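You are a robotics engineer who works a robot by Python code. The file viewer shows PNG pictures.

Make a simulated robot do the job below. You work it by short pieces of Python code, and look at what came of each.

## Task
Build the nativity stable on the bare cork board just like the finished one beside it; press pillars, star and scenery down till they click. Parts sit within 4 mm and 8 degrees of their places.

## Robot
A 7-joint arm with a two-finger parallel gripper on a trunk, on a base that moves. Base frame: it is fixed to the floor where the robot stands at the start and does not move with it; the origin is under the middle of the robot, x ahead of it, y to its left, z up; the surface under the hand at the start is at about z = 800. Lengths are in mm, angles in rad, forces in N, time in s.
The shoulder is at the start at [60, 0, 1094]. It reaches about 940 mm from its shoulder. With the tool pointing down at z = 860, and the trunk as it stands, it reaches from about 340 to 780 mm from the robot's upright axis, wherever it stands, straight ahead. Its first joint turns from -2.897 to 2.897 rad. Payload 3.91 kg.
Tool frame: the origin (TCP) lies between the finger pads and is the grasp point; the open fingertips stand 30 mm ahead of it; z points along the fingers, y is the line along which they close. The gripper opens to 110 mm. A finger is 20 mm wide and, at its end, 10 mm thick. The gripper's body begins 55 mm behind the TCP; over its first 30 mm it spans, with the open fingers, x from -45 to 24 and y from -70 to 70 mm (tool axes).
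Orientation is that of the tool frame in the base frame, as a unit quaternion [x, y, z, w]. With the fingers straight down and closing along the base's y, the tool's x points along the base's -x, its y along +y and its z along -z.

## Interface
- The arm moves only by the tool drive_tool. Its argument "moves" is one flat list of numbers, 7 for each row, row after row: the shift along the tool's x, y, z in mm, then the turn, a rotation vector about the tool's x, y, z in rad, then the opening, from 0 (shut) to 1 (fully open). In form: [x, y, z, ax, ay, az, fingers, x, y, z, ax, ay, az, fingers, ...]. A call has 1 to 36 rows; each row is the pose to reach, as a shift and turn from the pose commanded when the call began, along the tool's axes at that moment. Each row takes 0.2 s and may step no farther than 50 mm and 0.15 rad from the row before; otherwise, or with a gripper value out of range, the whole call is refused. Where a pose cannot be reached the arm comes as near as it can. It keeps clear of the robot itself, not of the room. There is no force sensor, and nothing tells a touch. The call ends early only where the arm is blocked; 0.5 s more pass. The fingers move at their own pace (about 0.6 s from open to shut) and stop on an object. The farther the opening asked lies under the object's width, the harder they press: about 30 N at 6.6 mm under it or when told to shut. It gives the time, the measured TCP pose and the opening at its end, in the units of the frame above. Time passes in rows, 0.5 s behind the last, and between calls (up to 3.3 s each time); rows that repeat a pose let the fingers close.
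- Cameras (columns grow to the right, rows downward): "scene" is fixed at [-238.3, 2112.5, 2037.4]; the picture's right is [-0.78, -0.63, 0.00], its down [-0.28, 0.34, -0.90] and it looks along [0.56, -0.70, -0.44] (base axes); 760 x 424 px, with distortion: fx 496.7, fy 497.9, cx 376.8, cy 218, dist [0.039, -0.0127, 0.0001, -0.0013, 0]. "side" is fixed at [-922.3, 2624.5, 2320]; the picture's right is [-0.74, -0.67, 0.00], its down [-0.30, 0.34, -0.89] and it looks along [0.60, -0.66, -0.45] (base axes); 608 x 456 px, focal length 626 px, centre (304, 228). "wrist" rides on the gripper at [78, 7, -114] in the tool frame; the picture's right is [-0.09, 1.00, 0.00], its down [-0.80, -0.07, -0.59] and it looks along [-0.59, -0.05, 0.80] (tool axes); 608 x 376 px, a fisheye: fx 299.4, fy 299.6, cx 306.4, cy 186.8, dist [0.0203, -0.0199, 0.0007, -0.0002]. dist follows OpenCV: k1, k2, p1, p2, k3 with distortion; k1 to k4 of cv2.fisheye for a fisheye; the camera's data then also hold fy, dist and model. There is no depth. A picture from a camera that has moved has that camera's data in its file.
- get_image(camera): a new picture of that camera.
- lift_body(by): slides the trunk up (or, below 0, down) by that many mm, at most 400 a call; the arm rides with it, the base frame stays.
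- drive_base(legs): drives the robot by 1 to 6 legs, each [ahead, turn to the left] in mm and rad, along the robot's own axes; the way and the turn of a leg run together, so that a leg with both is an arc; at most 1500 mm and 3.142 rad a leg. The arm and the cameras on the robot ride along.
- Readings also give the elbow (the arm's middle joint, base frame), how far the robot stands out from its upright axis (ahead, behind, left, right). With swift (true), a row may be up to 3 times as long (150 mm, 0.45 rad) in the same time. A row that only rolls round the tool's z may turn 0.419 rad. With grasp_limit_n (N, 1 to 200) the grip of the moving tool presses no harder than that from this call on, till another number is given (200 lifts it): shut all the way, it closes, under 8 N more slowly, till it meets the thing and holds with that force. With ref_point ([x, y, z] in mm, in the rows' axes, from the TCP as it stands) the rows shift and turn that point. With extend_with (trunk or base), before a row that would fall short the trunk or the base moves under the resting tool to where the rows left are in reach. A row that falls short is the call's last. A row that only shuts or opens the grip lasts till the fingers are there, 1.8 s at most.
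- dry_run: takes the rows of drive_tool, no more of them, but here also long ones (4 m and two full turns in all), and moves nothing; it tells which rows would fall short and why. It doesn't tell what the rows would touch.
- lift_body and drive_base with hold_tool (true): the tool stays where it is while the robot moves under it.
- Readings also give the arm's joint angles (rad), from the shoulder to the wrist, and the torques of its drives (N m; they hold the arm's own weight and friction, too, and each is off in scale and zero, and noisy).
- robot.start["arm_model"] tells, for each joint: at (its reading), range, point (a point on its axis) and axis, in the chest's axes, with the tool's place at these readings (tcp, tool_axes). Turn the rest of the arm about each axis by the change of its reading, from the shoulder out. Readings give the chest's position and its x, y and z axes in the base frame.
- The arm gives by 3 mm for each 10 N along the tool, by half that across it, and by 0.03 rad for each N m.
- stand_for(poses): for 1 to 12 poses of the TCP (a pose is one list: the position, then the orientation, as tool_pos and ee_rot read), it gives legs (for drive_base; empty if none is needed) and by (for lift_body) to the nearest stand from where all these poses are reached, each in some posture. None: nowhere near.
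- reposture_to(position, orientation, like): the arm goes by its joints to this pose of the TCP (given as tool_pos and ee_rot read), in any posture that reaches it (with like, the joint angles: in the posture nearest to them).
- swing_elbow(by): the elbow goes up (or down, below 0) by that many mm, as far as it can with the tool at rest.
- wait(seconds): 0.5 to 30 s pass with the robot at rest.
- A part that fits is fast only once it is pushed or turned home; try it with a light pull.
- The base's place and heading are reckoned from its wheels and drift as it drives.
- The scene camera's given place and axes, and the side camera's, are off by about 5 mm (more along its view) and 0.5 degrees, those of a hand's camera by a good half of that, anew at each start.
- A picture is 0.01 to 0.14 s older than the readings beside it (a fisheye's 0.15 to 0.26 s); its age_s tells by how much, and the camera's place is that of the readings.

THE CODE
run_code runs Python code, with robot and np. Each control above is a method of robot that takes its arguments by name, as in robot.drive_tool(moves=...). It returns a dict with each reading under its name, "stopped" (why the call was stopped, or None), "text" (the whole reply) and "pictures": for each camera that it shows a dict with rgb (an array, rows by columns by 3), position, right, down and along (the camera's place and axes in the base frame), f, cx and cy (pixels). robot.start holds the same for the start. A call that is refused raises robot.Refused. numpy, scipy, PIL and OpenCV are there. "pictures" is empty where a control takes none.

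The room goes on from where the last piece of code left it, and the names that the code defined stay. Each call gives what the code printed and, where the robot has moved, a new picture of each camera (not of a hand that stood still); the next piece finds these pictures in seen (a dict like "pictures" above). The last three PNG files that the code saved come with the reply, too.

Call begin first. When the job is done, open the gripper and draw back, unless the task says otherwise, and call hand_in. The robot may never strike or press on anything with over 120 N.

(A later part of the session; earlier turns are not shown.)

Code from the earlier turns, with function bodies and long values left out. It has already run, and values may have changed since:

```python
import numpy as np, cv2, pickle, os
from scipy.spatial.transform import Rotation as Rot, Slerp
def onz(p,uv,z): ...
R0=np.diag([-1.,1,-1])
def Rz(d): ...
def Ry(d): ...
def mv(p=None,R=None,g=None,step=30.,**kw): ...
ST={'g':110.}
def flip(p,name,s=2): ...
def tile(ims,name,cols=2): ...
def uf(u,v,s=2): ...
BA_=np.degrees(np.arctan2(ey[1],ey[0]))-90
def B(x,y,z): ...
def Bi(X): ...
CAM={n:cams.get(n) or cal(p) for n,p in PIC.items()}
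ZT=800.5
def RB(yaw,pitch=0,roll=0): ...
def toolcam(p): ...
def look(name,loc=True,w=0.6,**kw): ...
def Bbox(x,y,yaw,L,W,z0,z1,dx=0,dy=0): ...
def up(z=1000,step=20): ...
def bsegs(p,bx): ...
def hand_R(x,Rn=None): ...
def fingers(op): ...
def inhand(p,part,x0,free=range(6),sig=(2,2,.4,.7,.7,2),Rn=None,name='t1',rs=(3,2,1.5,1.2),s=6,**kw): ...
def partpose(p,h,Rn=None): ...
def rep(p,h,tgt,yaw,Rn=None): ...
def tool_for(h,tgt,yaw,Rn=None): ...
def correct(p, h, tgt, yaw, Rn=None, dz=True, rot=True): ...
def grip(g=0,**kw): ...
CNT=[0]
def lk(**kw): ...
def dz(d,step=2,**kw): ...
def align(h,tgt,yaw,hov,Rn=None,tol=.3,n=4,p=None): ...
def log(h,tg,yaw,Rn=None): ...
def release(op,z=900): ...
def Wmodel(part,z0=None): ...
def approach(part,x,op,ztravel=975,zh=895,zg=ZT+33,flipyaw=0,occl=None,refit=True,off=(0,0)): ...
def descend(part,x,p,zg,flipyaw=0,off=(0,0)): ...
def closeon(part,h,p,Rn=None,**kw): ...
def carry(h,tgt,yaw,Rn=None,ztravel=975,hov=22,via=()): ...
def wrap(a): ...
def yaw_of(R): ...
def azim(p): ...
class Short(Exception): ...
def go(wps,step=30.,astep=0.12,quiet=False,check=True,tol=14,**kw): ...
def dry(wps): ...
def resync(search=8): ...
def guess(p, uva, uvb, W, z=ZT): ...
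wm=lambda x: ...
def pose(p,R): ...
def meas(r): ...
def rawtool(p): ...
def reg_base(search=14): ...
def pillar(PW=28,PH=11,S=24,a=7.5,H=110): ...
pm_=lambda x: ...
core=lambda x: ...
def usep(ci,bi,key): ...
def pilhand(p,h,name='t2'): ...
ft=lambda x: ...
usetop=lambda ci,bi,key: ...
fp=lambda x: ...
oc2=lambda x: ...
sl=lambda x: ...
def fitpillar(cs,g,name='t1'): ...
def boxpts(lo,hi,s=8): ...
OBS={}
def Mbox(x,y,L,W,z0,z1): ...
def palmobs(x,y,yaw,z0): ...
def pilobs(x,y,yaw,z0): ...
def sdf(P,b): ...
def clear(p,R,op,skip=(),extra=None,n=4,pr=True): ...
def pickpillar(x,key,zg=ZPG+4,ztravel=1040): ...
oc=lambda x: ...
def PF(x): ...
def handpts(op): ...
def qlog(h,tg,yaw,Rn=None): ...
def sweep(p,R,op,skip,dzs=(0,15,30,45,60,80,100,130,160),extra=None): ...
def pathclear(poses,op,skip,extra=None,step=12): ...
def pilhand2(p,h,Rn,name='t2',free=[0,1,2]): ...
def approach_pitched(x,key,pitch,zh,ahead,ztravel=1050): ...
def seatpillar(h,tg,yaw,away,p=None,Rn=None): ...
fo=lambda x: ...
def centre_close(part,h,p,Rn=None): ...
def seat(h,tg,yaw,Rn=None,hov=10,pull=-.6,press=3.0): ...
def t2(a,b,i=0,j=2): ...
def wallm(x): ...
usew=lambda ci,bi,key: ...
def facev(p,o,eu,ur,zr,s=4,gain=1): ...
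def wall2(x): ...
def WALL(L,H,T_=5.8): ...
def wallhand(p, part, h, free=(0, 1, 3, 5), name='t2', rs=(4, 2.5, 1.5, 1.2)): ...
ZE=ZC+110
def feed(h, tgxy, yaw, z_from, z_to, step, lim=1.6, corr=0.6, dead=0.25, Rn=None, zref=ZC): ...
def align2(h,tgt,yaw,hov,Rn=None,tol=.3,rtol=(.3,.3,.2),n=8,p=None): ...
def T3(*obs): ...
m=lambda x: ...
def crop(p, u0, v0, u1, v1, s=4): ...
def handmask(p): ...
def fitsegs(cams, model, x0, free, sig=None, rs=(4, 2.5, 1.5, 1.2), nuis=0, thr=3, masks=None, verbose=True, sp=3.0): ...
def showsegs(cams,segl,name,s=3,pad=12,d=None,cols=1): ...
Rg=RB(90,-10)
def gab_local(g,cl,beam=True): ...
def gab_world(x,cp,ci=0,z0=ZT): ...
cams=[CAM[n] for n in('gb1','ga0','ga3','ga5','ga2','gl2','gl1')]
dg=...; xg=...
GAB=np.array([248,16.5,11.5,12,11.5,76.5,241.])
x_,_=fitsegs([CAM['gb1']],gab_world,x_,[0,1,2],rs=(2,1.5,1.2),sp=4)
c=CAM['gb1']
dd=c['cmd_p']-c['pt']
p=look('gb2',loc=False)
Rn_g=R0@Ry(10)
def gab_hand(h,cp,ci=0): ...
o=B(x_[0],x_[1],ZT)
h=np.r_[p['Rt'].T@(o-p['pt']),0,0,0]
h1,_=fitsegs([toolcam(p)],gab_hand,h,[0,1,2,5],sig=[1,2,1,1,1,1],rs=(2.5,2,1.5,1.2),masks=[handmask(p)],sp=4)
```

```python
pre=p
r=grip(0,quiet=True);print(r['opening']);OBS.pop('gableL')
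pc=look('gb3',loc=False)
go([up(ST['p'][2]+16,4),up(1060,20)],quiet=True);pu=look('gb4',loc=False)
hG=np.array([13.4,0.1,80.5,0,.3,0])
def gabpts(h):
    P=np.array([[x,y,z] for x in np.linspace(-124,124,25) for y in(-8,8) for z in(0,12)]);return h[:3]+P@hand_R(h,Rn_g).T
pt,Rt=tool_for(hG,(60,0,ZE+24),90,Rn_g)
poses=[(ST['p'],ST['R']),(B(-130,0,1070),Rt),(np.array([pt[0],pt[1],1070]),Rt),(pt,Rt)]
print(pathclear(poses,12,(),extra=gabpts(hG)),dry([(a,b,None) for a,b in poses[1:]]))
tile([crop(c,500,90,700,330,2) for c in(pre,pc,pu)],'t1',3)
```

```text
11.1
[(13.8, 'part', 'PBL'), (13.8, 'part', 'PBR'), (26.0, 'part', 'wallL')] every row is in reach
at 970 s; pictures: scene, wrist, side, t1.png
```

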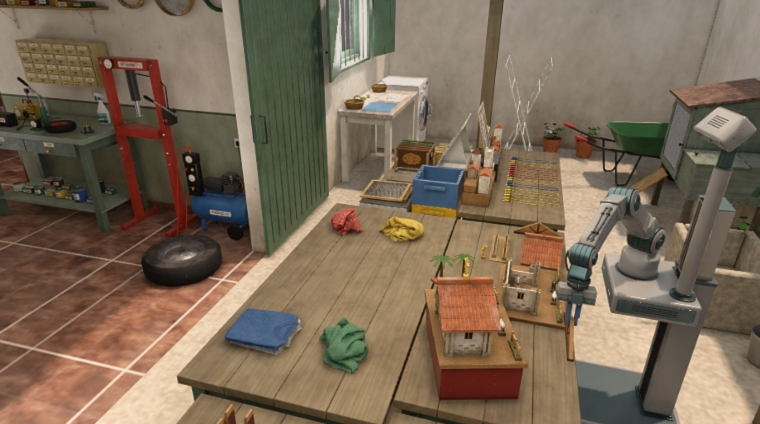

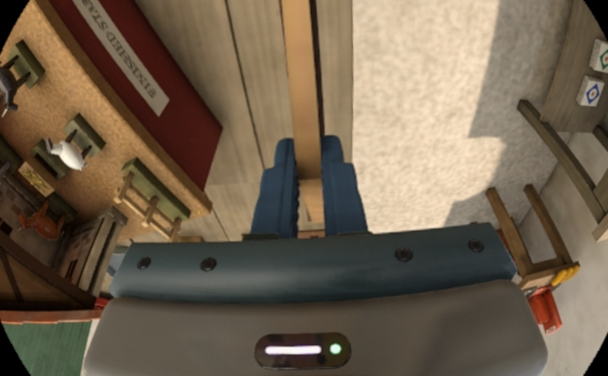

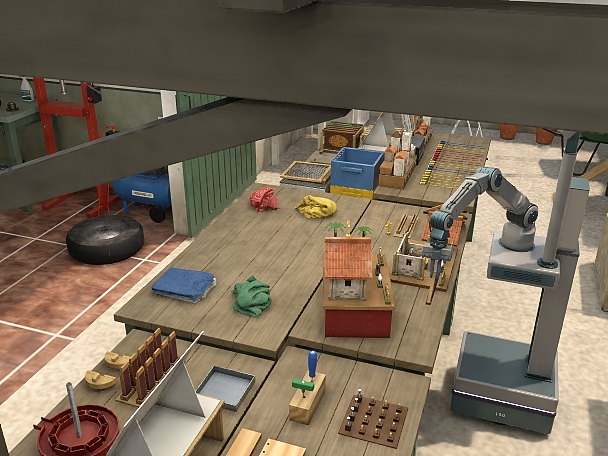

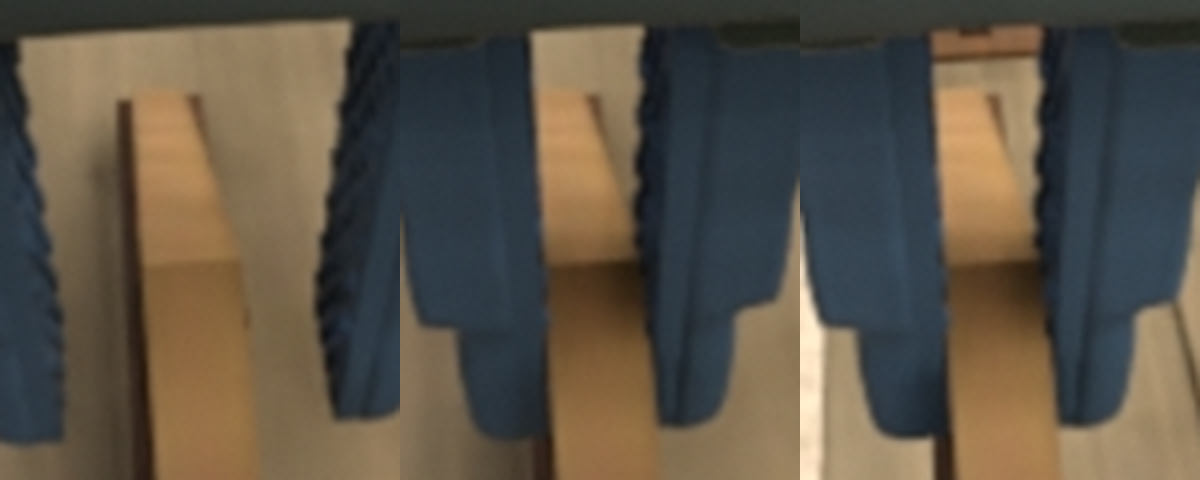

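```python
go([(a,b,None) for a,b in poses[1:3]]+[(pt,None,None,12)],quiet=True);p=lk()
def gabfit(p,h,free=(1,3,5),name='t1'):
    tc=toolcam(p);x,_=fitsegs([tc],gab_hand,h,free,sig=[1,1,1,.4,1,1],rs=(2,1.5,1.2),masks=[handmask(p)],sp=3)
    if name: showsegs([tc],[gab_hand(x,tc['position'])],name,4)
    return x
h=gabfit(p,hG);print(p.get('nloc'));rep(p,h,(60,0,ZE),90,Rn_g);flip(p,'t2')
```

```text
fit [13.4  -0.01 80.5   0.08  0.3   0.21] n 86 med 0.21 shift 
84
part err [ 0.41 -0.78 25.1 ] rot [ 0.29  0.12 -0.18] | tool true-cmd [ 0.53 -1.2   1.09]
at 976 s; pictures: scene, wrist, side, t1.png, t2.png
```

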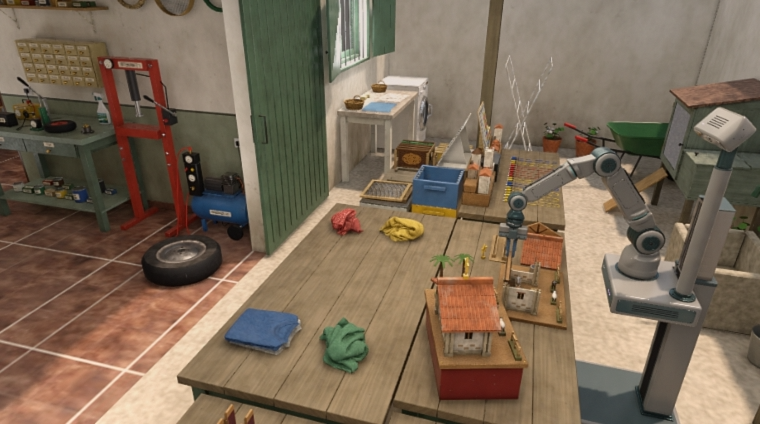

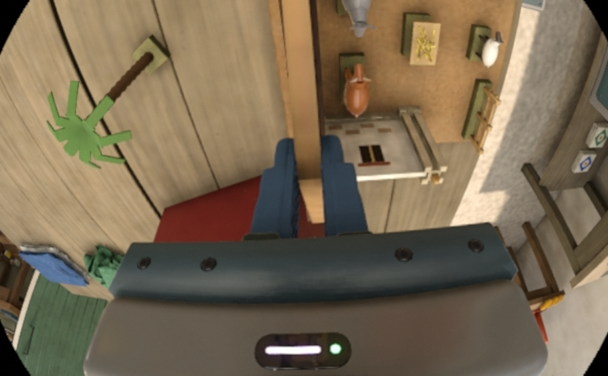

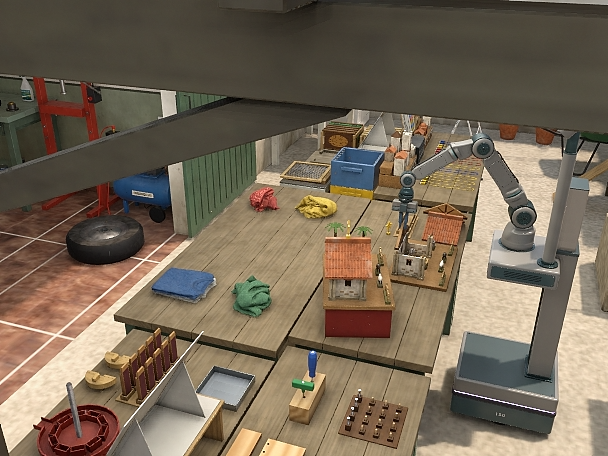

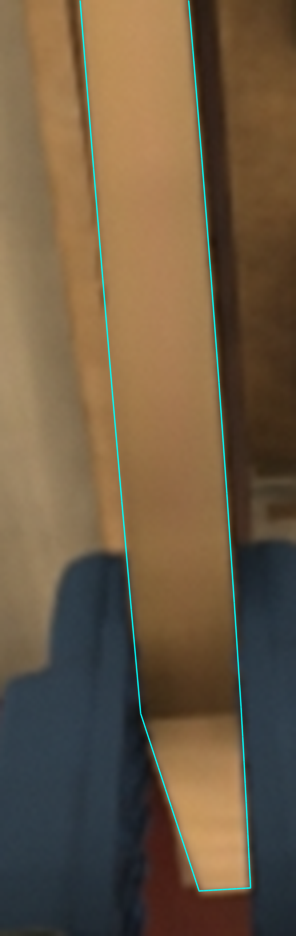

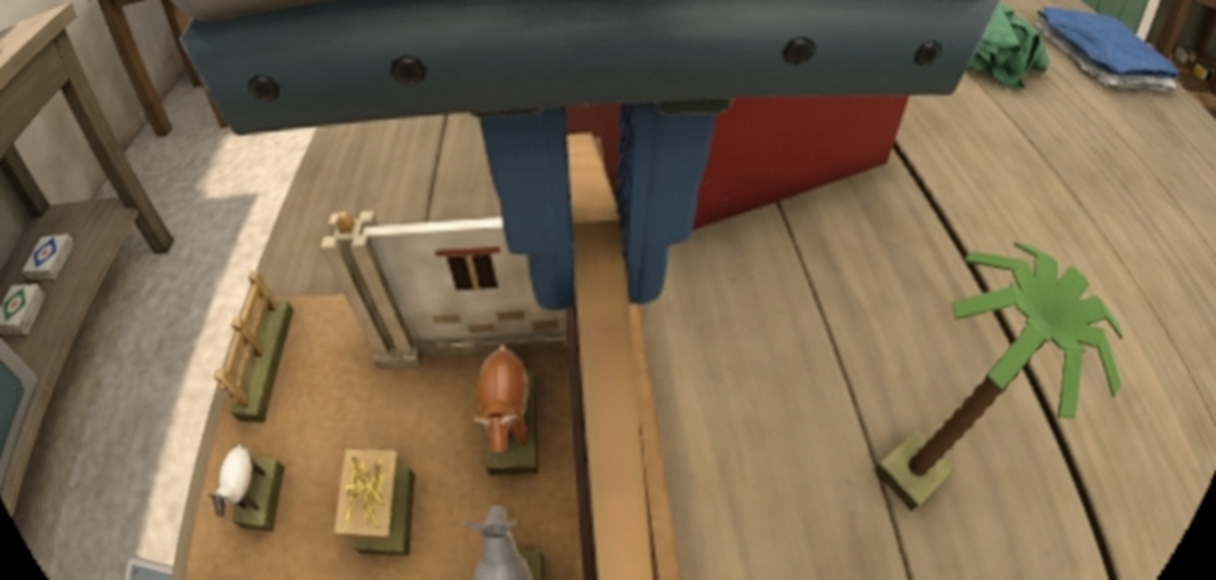

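```python
def gabrows(p):
    g=p['rgb'].astype(float)[:,313:321].mean(1);d=np.linalg.norm(g[2:]-g[:-2],axis=1);o=[]
    for a,b in((168,190),(208,232)):
        j=a+d[a:b].argmax();w=d[j-2:j+3]-d[j-2:j+3].min();o.append(round(float(w@np.arange(j-2,j+3)/w.sum()+1),2))
    return o
print(gabrows(p))
p=align2(h,(60,0,ZE),90,13,Rn=Rn_g,rtol=(.25,.4,.2),tol=.4,p=p)
ok,p=feed(h,(60,0),90,None,ZE+4,1.5,lim=1.4,Rn=Rn_g,zref=ZE);print(ok,gabrows(p))
if ok: ok,p=feed(h,(60,0),90,None,ZE-3,1,lim=1.5,corr=.3,Rn=Rn_g,zref=ZE);print(ok,gabrows(p))
flip(p,'t2')
```

```text
[178.52, 222.57]
part err [ 0.41 -0.78 25.1 ] rot [ 0.29  0.12 -0.18] | tool true-cmd [ 0.53 -1.2   1.09]
part err [-0.57 -0.62 12.7 ] rot [ 0.3   0.21 -0.14] | tool true-cmd [ 0.26 -2.24  0.78]
part err [-0.02 -0.91 13.2 ] rot [-0.21 -0.02  0.33] | tool true-cmd [ 0.22 -2.86  0.98]
part err [-0.34  0.19 12.45] rot [-0.16  0.04 -0.18] | tool true-cmd [-0.06 -2.44  0.44]
  e [-0.11  0.64 11.3 ] rot [-0.23 -0.01 -0.17] off 0.79 lat [-0.11 -1.9 ] n 86
  e [-0.2   0.25  9.9 ] rot [-0.2   0.01 -0.17] off 0.89 lat [-0.17 -1.94] n 87
  e [-0.23  0.34  8.65] rot [-0.21 -0.03 -0.19] off 1.13 lat [-0.27 -1.69] n 88
  e [-0.12  0.28  7.73] rot [-0.1  -0.05 -0.21] off 1.72 lat [-0.17 -1.7 ] n 86
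  e [ 0.24 -0.39  5.35] rot [-0.24 -0.06 -0.17] off 0.84 lat [ 0.17 -2.  ] n 88
  e [0.46 0.02 4.11] rot [-0.44 -0.07 -0.19] off 0.95 lat [ 0.37 -1.54] n 91
True [178.54, 222.69]
  e [ 0.3  -0.02  3.5 ] rot [-0.65 -0.1  -0.19] off 1.35 lat [ 0.31 -1.28] n 89
  e [0.29 0.01 2.87] rot [-0.52 -0.06 -0.21] off 1.71 lat [ 0.45 -1.44] n 87
  e [ 0.3  -0.04  2.64] rot [-0.39 -0.06 -0.21] off 2.49 lat [ 0.54 -1.67] n 87
  e [ 0.19 -0.12  2.69] rot [-0.31 -0.16 -0.24] off 3.53 lat [ 0.39 -1.86] n 90
RESISTS
False [178.54, 222.7]
at 991 s; pictures: scene, wrist, side, t2.png
```

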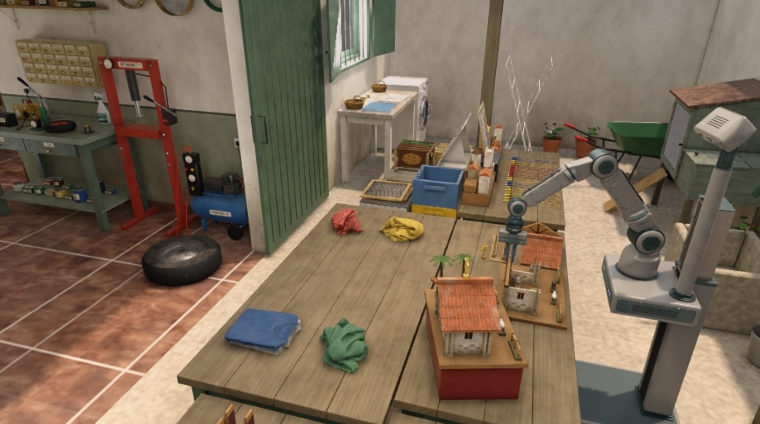

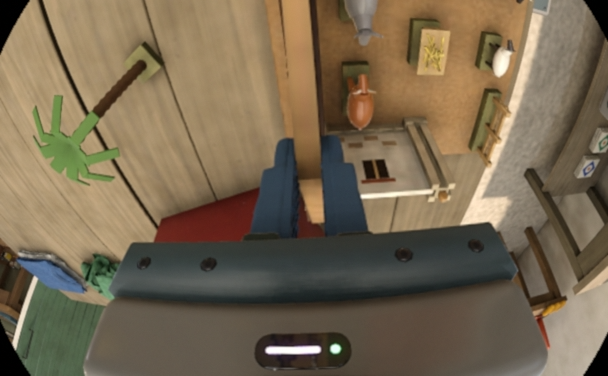

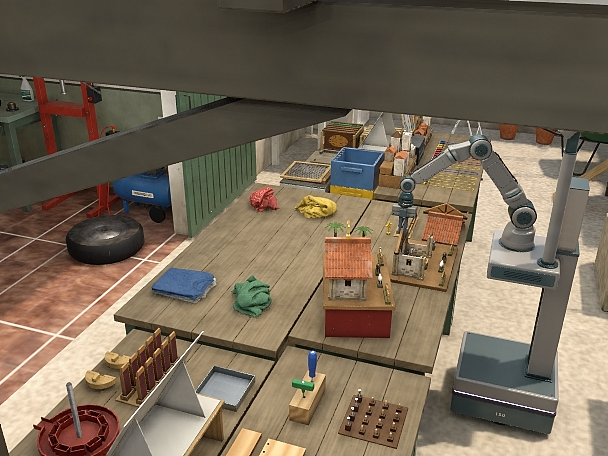

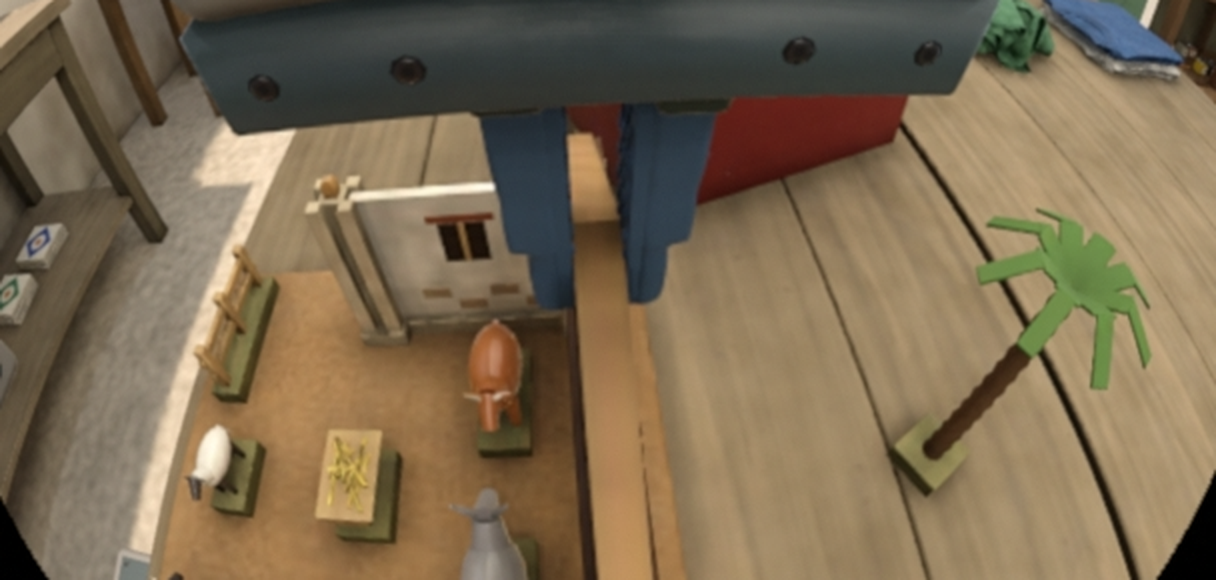

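```python
def glog(tgt=(60,0,ZE)):
    p=lk();o,R=partpose(p,h,Rn_g);e=Bi(o)-np.array(tgt);er=np.degrees(Rot.from_matrix(Rz(-BA_)@R@Rz(-90)).as_rotvec())
    print('e',e,'rot',er,'ends %.2f %.2f'%(e[2]-110*np.radians(er[0]),e[2]+110*np.radians(er[0])),'d',(p['pt']-p['cmd_p'])@Rz(BA_),gabrows(p));return p
base=ST['p'].copy()+[0,0,.7]
for dxy in ((0,1.2),(0,-1.2),(1.2,0),(-1.2,0),(0,0)):
    mv(base+Rz(BA_)@[dxy[0],dxy[1],0],step=1,quiet=True);p=glog()
```

```text
e [ 0.09 -0.16  2.5 ] rot [-0.26 -0.21 -0.28] ends 3.01 2.00 d [ 0.21 -3.17  2.64] [178.51, 222.59]
e [ 0.15 -0.16  2.21] rot [-0.21 -0.08 -0.25] ends 2.62 1.81 d [ 0.46 -0.85  2.35] [178.53, 222.67]
e [ 0.39 -0.07  1.91] rot [-0.03  0.09 -0.18] ends 1.97 1.85 d [-0.27 -2.21  2.04] [178.51, 222.7]
e [ 0.28 -0.04  1.84] rot [-0.01 -0.63 -0.18] ends 1.86 1.82 d [ 1.   -2.21  1.97] [178.53, 222.6]
e [ 0.01 -0.24  1.96] rot [ 0.05 -0.56 -0.27] ends 1.87 2.06 d [-0.37 -2.5   2.09] [178.54, 222.59]
at 997 s; pictures: scene, wrist, side
```

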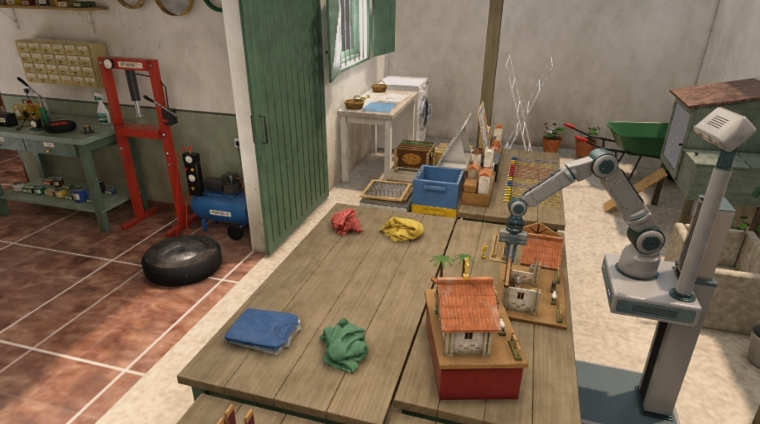

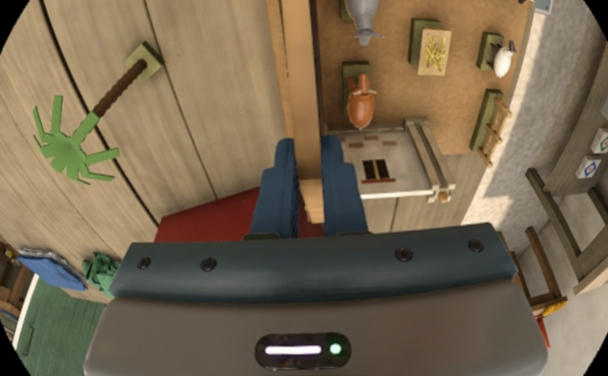

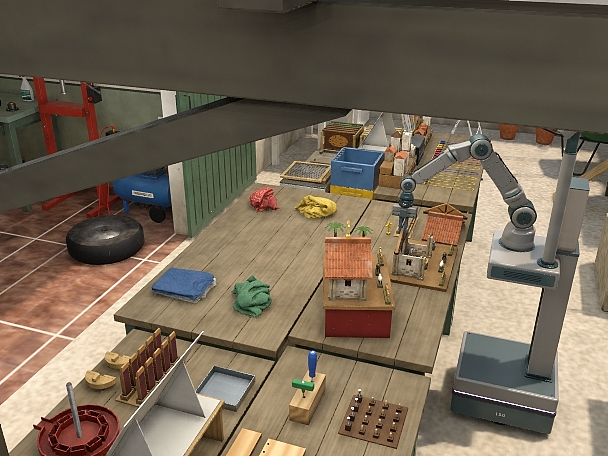

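```python
mv(ST['p']+Rz(BA_)@[.5,0,-2],step=1,quiet=True);p=glog()
dz(-1.5,1);p=glog()
dz(4,1);p=glog()
release(30,1090);OBS['gableB']=[Bbox(60,0,90,248,17,ZE,ZE+30),Bbox(60,0,90,170,13,ZE,ZE+55),Bbox(60,0,90,80,13,ZE,ZE+78)]
mv(B(-20,0,1090),RB(0,-15),60,quiet=True);p=look('gc1');flip(p,'t2')
```

```text
e [-0.12 -0.32  1.69] rot [ 0.2  -0.5  -0.29] ends 1.31 2.07 d [-0.92 -2.79  3.82] [178.54, 222.59]
e [ 0.08 -0.06  1.76] rot [ 0.1  -0.31 -0.25] ends 1.58 1.95 d [-0.44 -2.38  5.39] [178.52, 222.59]
e [ 0.09 -0.03  1.73] rot [ 0.06 -0.23 -0.24] ends 1.61 1.85 d [-0.32 -2.31  1.36] [178.54, 222.58]
locate n 41 inl 40 med px 0.08 corr [ 1.29 -0.84 -0.14 -0.01 -0.05  0.02]
at 1008 s; pictures: scene, wrist, side, t2.png
```

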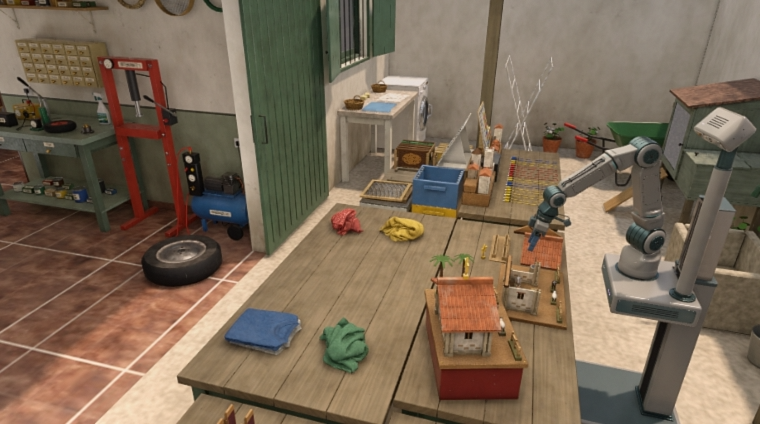

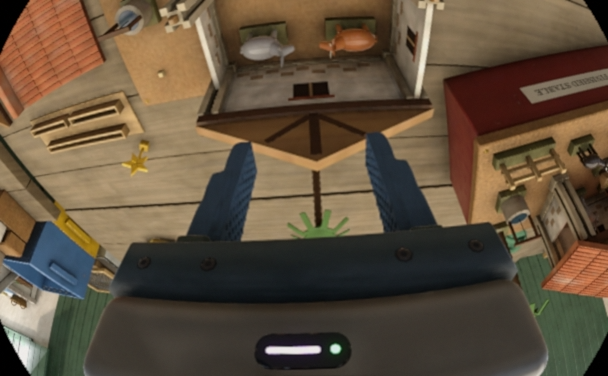

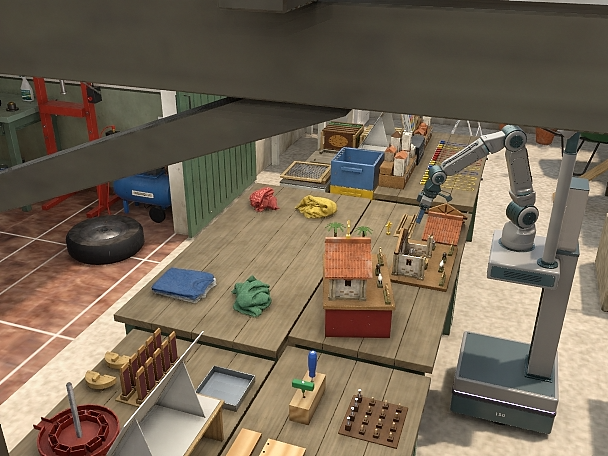

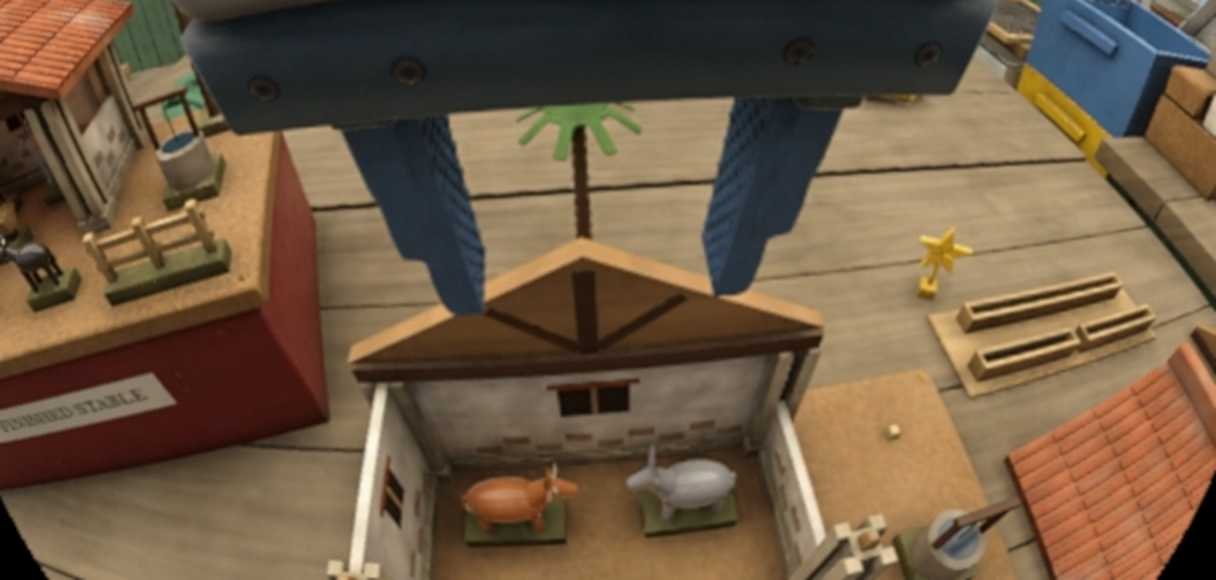

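```python
print([Bi(T3(*o)[0]) for o in [(('r1',1054,408),('r2',776,277),('r3',594,133))]])
print(Bi(onz(CAM['r2'],[uf(626,226),uf(881,437)],ZT+12)),Bi(onz(CAM['r1'],[uf(903,305)],ZT+12)))
```

```text
[array([ -70.25, -645.1 ,  879.04])]
[[  51.27 -640.86  812.5 ]
 [-192.9  -638.91  812.5 ]] [[  54.04 -641.98  812.5 ]]
at 1008 s; pictures: none, as the robot has not moved
```

```python
OBS['gableR']=[Bbox(-69,-641,0,250,18,ZT,ZT+78)]
Rg=RB(0,-10)
poses=[(ST['p'],ST['R']),(B(-60,-300,1090),Rg),(B(-142,-641,1050),Rg),(B(-142,-641,938),Rg)]
print(pathclear(poses,34,()),sweep(B(-70,-641,ZT+80),Rg,34,('gableR',)))
s=dry([(a,b,None) for a,b in poses[1:]]+[(B(-70,-641,ZT+80),Rg,None)]);print(s)
if 'every row' in s:
    go([(a,b,34) for a,b in poses[1:]],quiet=True);p=look('gr1',loc=False);print(Bi(p['pt']),Bi(p['cmd_p']))
    x_=np.r_[-69,-641,0,GAB]
    x_,_=fitsegs([p],gab_world,x_,[0,1,2],rs=(5,3,2,1.5,1.2),sp=4)
    showsegs([p],[gab_world(x_,p['position'])],'t1',4)
```

```text
[(29.3, 'finger', 'gableR'), (39.0, 'finger', 'roof'), (80.0, 'finger', 'gableB')] [(25.9, 'body', 'roof'), (32.0, 'finger', 'roof'), (48.7, 'finger', 'table')]
every row is in reach
[-142.49 -640.87  937.68] [-142. -641.  938.]
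fit [ -69.56 -640.32   -0.26  248.     16.5    11.5    12.     11.5    76.5   241.  ] n 152 med 0.16 shift
at 1014 s; pictures: scene, wrist, side, t1.png
```

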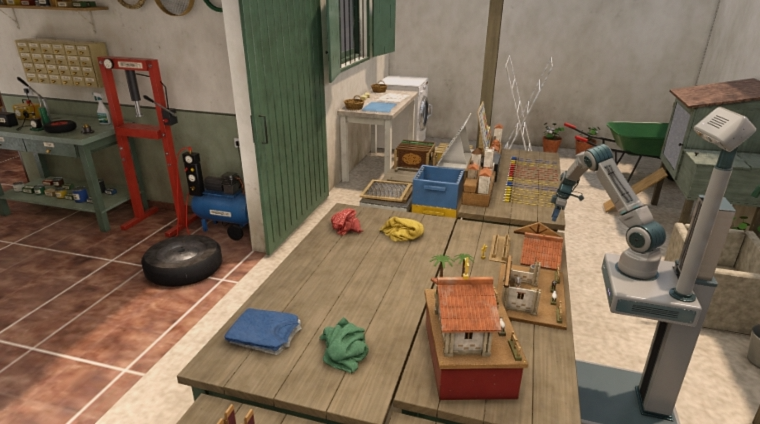

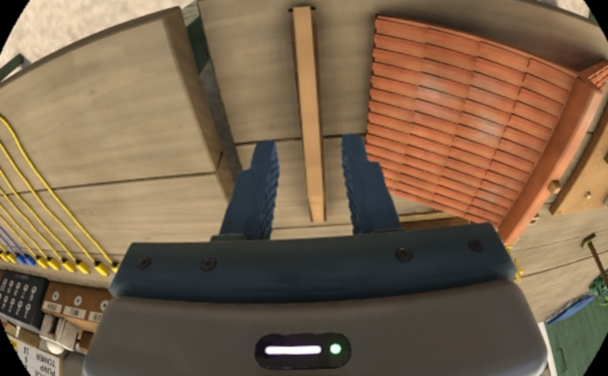

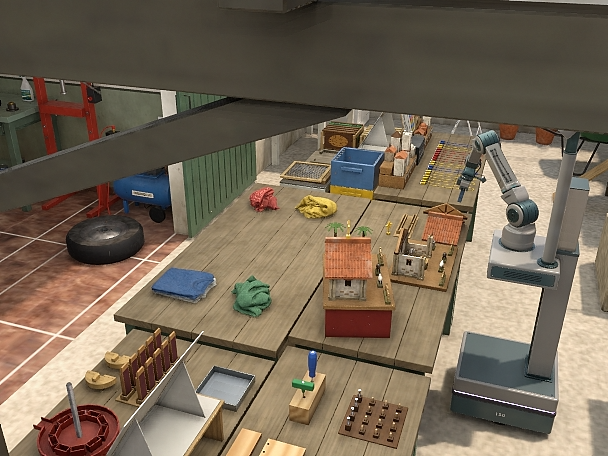

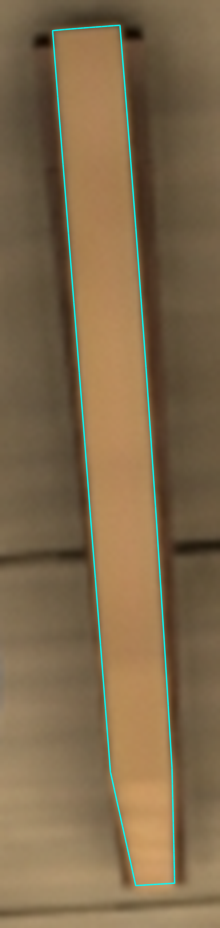

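```python
hG1=h.copy();dd=p['cmd_p']-p['pt'];Rg=RB(x_[2],-10)
go([(B(x_[0]-1.5,x_[1],925)+dd*[1,1,0],Rg,None),(B(x_[0]-1.5,x_[1],ZT+81.5)+dd*[1,1,0],None,None,8)],quiet=True)
p=look('gr2',loc=False);print(Bi(p['pt']),Bi(p['cmd_p']))
o=B(x_[0],x_[1],ZT);h=np.r_[p['Rt'].T@(o-p['pt']),0,0,0];er=np.degrees(Rot.from_matrix(p['Rt'].T@Rz(BA_+x_[2])@Rn_g.T).as_rotvec());print(h,er)
h1,_=fitsegs([toolcam(p)],gab_hand,h,[0,1,2,5],sig=[1,2,1,1,1,1],rs=(2.5,2,1.5,1.2),masks=[handmask(p)],sp=4)
print(gabrows(p),gabrows(pre))
tile([crop(c,500,90,700,330,2) for c in(pre,p)],'t1',2)
```

```text
[ -71.5  -640.38  880.14] [ -70.57 -640.45  882.  ]
[11.51 -0.2  78.83  0.    0.    0.  ] [ 0.18 -0.3  -0.08]
fit [11.43  0.92 77.24  0.    0.    0.08] n 99 med 0.15 shift 
[184.97, 230.53] [178.48, 222.01]
at 1017 s; pictures: scene, wrist, side, t1.png
```

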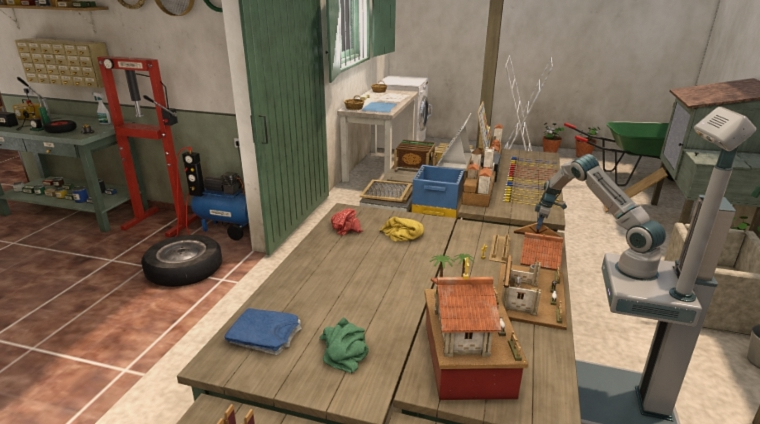

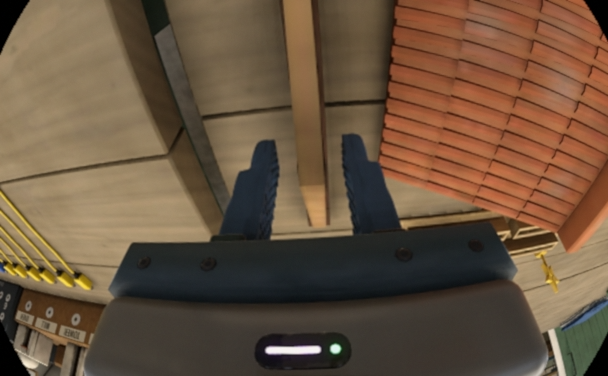

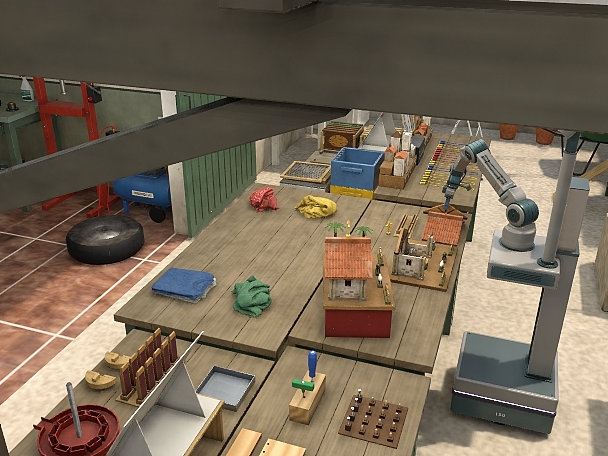

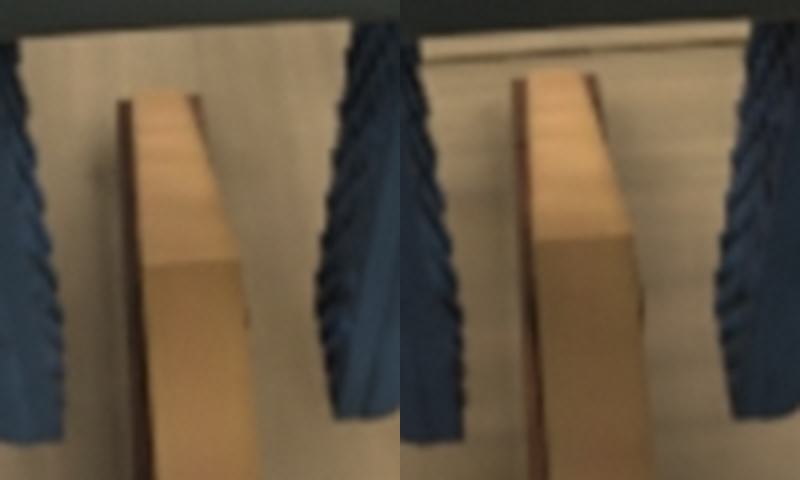

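```python
_gl=gab_local
def gab_local(g,cl,beam=True):
    L,Wb,Hb,Tp,He,Ha,Lb=g;S=_gl(g,cl);z=np.zeros(3)
    S.append((np.array([0,-Tp/2,Ha]),np.array([0,Tp/2,Ha])) if abs(cl[1])<30 and cl[2]-Ha<150 else (z,z))
    return S
seatc=CAM['k%d'%CNT[0]];print(Bi(seatc['pt']))
cams=[CAM['gc1'],seatc,CAM['k%d'%(CNT[0]-1)]]
gw=lambda x,cp,ci=0:gab_world(x,cp,ci,ZE)
x2,_=fitsegs(cams,gw,np.r_[60,0,90,GAB],[0,1,2,3,6,7,8],sig=[.3,.3,.3,3,1,1,1,3,3,1],rs=(2.5,2,1.5,1.2),sp=4)
showsegs(cams[:2],[gw(x2,c['position']) for c in cams[:2]],'t1',4,cols=2)
```

```text
[  59.81   -1.33 1011.82]
fit [ 59.68   1.41  89.95 249.71  16.5   11.5   11.99  12.01  77.93 241.  ] n 260 med 0.20 shift
at 1017 s; pictures: none, as the robot has not moved
```

```python
GAB=np.array([250,16.5,12,12,12,78,241.])
def gfit(p,h0,free=(0,1,2,4,5),sig=(2,2,2,1,.25,1)):
    return fitsegs([toolcam(p)],gab_hand,h0,free,sig=sig,rs=(2.5,2,1.5,1.2,1.2),masks=[handmask(p)],sp=2)[0]
a1=gfit(pre,np.array([13,0,82.2,0,.35,0]));a2=gfit(p,np.array([11,0.9,78.6,0,-.3,0]))
dlt=(a2-a1)[:3]
mv(ST['p']+ST['R']@dlt,step=2,quiet=True);p=look('gr3',loc=False);print(Bi(p['pt']),Bi(p['cmd_p']))
er=np.degrees(Rot.from_matrix(p['Rt'].T@Rz(BA_+x_[2])@Rn_g.T).as_rotvec());print(er,gabrows(p))
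a2=gfit(p,np.r_[a1[:3],0,er[1],0])
tile([crop(c,500,90,700,330,2) for c in(pre,p)],'t1',2)
```

```text
fit [12.48  0.16 82.26  0.    0.43 -0.03] n 227 med 0.15 shift 
fit [10.98  0.94 78.33  0.   -0.19  0.05] n 223 med 0.15 shift 
[ -70.32 -639.57  884.79] [ -69.78 -639.67  886.14]
[ 0.25 -0.33 -0.09] [176.78, 228.59]
fit [12.53 -0.42 82.71  0.   -0.21  0.05] n 224 med 0.16 shift
at 1019 s; pictures: scene, wrist, side, t1.png
```

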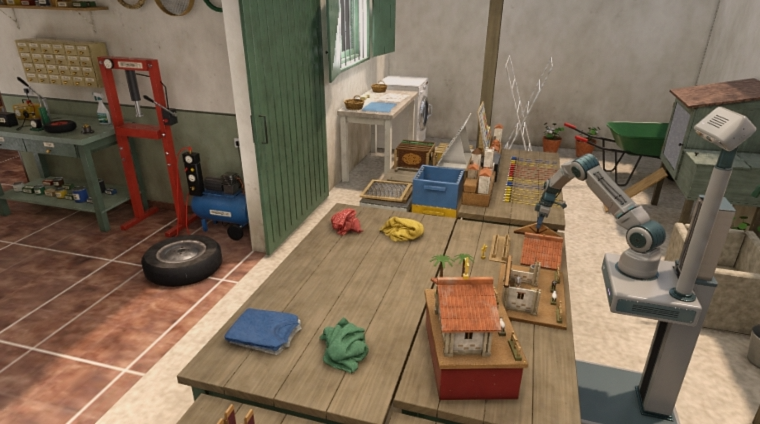

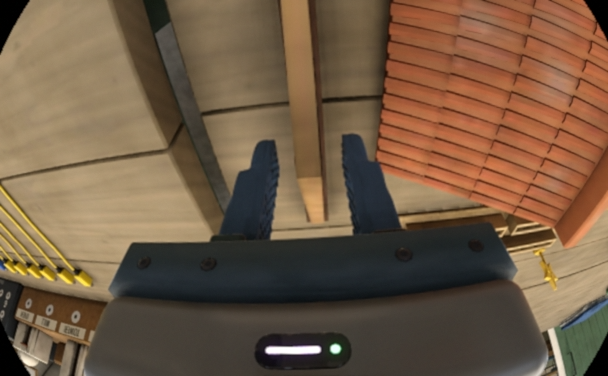

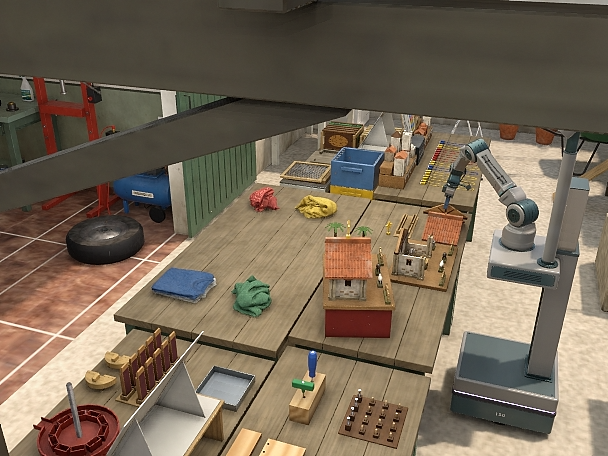

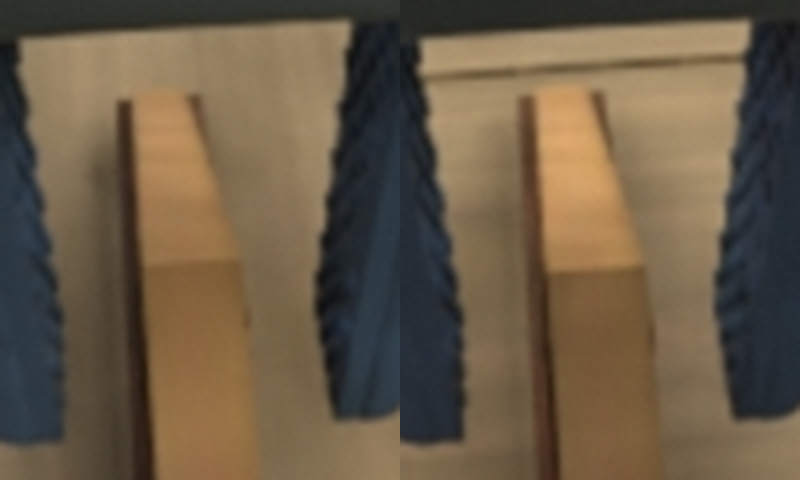

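```python
r=grip(0,quiet=True);print(r['opening']);OBS.pop('gableR')
pc=look('gr4',loc=False)
go([up(ST['p'][2]+16,4),up(1090,20)],quiet=True);pu=look('gr5',loc=False);print(gabrows(pc),gabrows(pu))
hG=np.array([13.75,0,82.65,0,-.3,0.03])
pt,Rt=tool_for(hG,(-60,0,ZE+24),90,Rn_g)
poses=[(ST['p'],ST['R']),(B(-60,-380,1100),RB(80,-10)),(B(-62,-250,1100),Rt),(np.array([pt[0],pt[1],1100]),Rt),(pt,Rt)]
s=dry([(a,b,None) for a,b in poses[1:]]);pcx=pathclear(poses,12,(),extra=gabpts(hG));print(pcx,s)
tile([crop(c,500,90,700,330,2) for c in(p,pc,pu)],'t1',3)
```

```text
10.9
[177.95, 228.74] [178.0, 229.46]
[(13.8, 'part', 'PFL'), (13.8, 'part', 'PFR'), (26.0, 'part', 'wallL')] every row is in reach
at 1024 s; pictures: scene, wrist, side, t1.png
```

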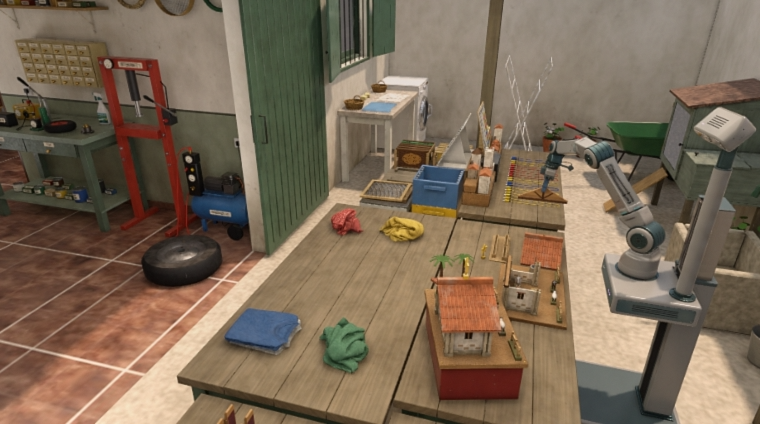

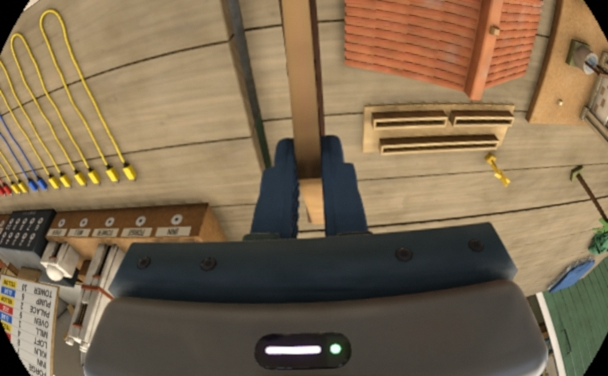

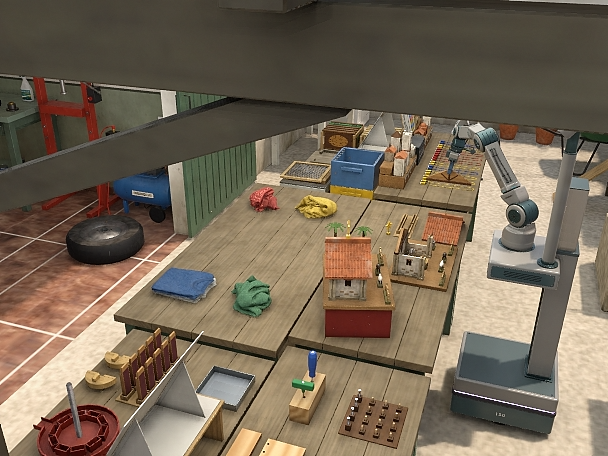

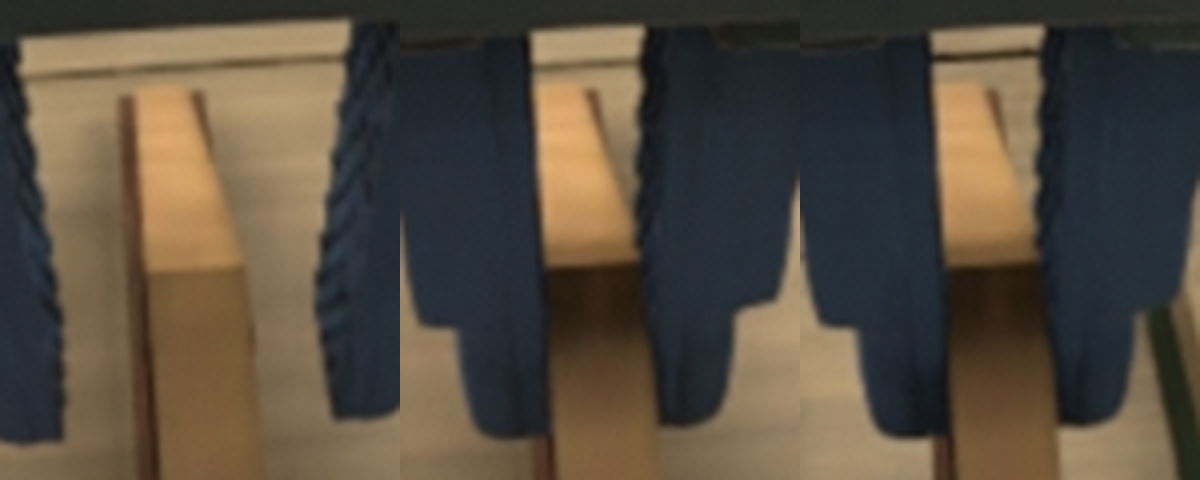

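```python
go([(a,b,None) for a,b in poses[1:4]]+[(pt,None,None,12)],quiet=True);p=lk()
b1=gfit(seatc,np.array([12.5,0,82.3,0,.3,0]));b2=gfit(p,np.array([12.5,0,82.7,0,-.3,0]))
print(gabrows(seatc),gabrows(p))
h=np.array([13.7,0,82.2,0,.3,0])+(b2-b1);print(h,p.get('nloc'))
tile([crop(c,500,90,700,330,2) for c in(seatc,p)],'t1',2)
p=align2(h,(-60,0,ZE),90,13,Rn=Rn_g,rtol=(.25,.4,.2),tol=.4,p=p)
```

```text
fit [11.97  0.07 82.75  0.    0.25  0.19] n 141 med 0.15 shift 
fit [12.16  0.16 82.24  0.   -0.18  0.03] n 147 med 0.14 shift 
[178.54, 222.58] [178.13, 223.51]
[13.89  0.09 81.69  0.   -0.13 -0.16] 88
part err [ 1.25 -2.36 25.17] rot [0.09 0.31 0.14] | tool true-cmd [ 1.83 -2.43  0.25]
part err [-0.32 -0.35 13.28] rot [0.1  0.24 0.15] | tool true-cmd [ 1.41 -2.81  0.53]
part err [-0.48  0.7  13.05] rot [0.1  0.28 0.14] | tool true-cmd [ 0.98 -2.1   0.58]
part err [-0.37  0.73 13.15] rot [0.08 0.31 0.16] | tool true-cmd [ 0.81 -1.55  0.71]
part err [-0.25 -0.21 12.8 ] rot [0.11 0.21 0.14] | tool true-cmd [ 0.53 -2.02  0.47]
at 1035 s; pictures: scene, wrist, side, t1.png
```

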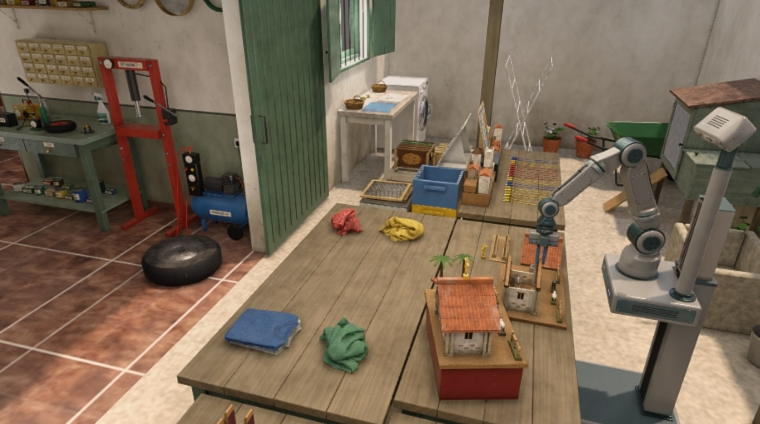

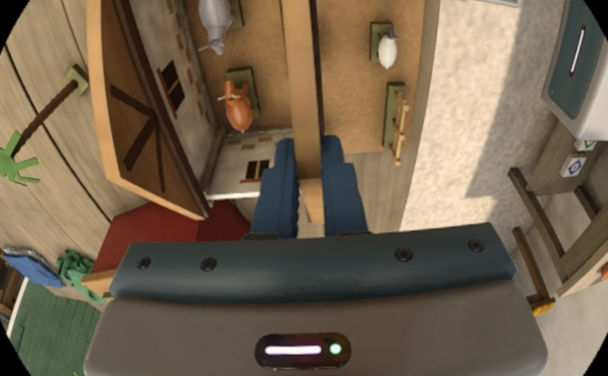

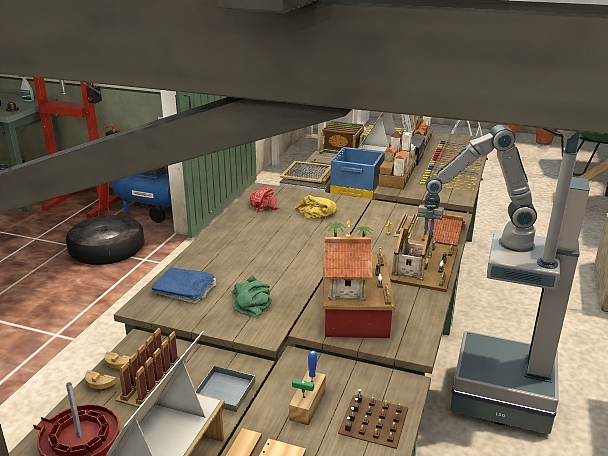

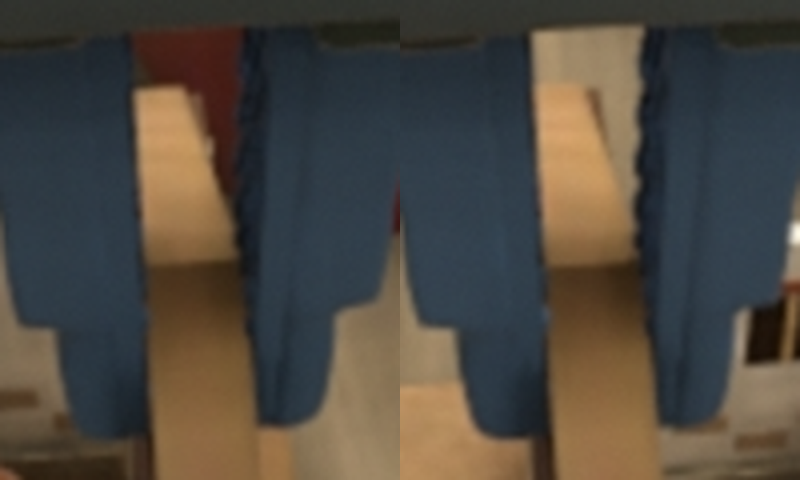

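```python
h[5]=0
ok,p=feed(h,(-60,0),90,None,ZE+4,1.5,lim=1.4,Rn=Rn_g,zref=ZE);print(ok,gabrows(p))
if ok: ok,p=feed(h,(-60,0),90,None,ZE-3,1,lim=1.5,corr=.3,Rn=Rn_g,zref=ZE);print(ok,gabrows(p))
p=glog((-60,0,ZE))
```

```text
e [-1.04 -0.25 11.42] rot [0.09 0.34 0.  ] off 0.59 lat [-0.12 -2.04] n 93
  e [ 0.14  0.13 10.03] rot [ 0.14  0.28 -0.  ] off 0.70 lat [ 0.34 -1.89] n 92
  e [0.39 0.34 8.14] rot [0.07 0.38 0.02] off 0.31 lat [ 0.73 -1.57] n 92
  e [-0.38 -0.67  6.82] rot [0.06 0.34 0.  ] off 0.49 lat [ 0.13 -2.36] n 90
  e [-0.13 -0.47  5.98] rot [-0.12  0.49 -0.03] off 1.14 lat [ 0.38 -2.29] n 92
  e [ 0.7  -0.8   3.28] rot [-0.12  0.2   0.03] off -0.05 lat [ 0.79 -2.91] n 94
True [178.13, 223.51]
  e [ 0.61 -0.87  3.12] rot [-0.03  0.09  0.02] off 0.79 lat [ 0.75 -3.35] n 93
  e [ 0.26 -0.87  2.17] rot [0.01 0.08 0.02] off 0.85 lat [ 0.57 -3.66] n 95
  e [ 0.1  -0.89  2.1 ] rot [0.04 0.02 0.02] off 1.77 lat [ 0.4 -4. ] n 95
  e [ 0.33 -0.77  1.52] rot [-0.23  0.24  0.  ] off 2.19 lat [ 0.95 -3.75] n 95
  e [-0.06 -0.8   0.48] rot [-0.19  0.04 -0.02] off 2.15 lat [ 0.37 -4.08] n 95
  e [-0.12 -0.71  0.29] rot [-0.13  0.13 -0.02] off 2.96 lat [ 0.44 -4.31] n 99
RESISTS
False [178.15, 223.44]
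e [-0.04 -0.7   0.28] rot [-0.13  0.17 -0.03] ends 0.52 0.04 d [ 0.58 -4.31  2.95] [178.17, 223.44]
at 1048 s; pictures: scene, wrist, side
```

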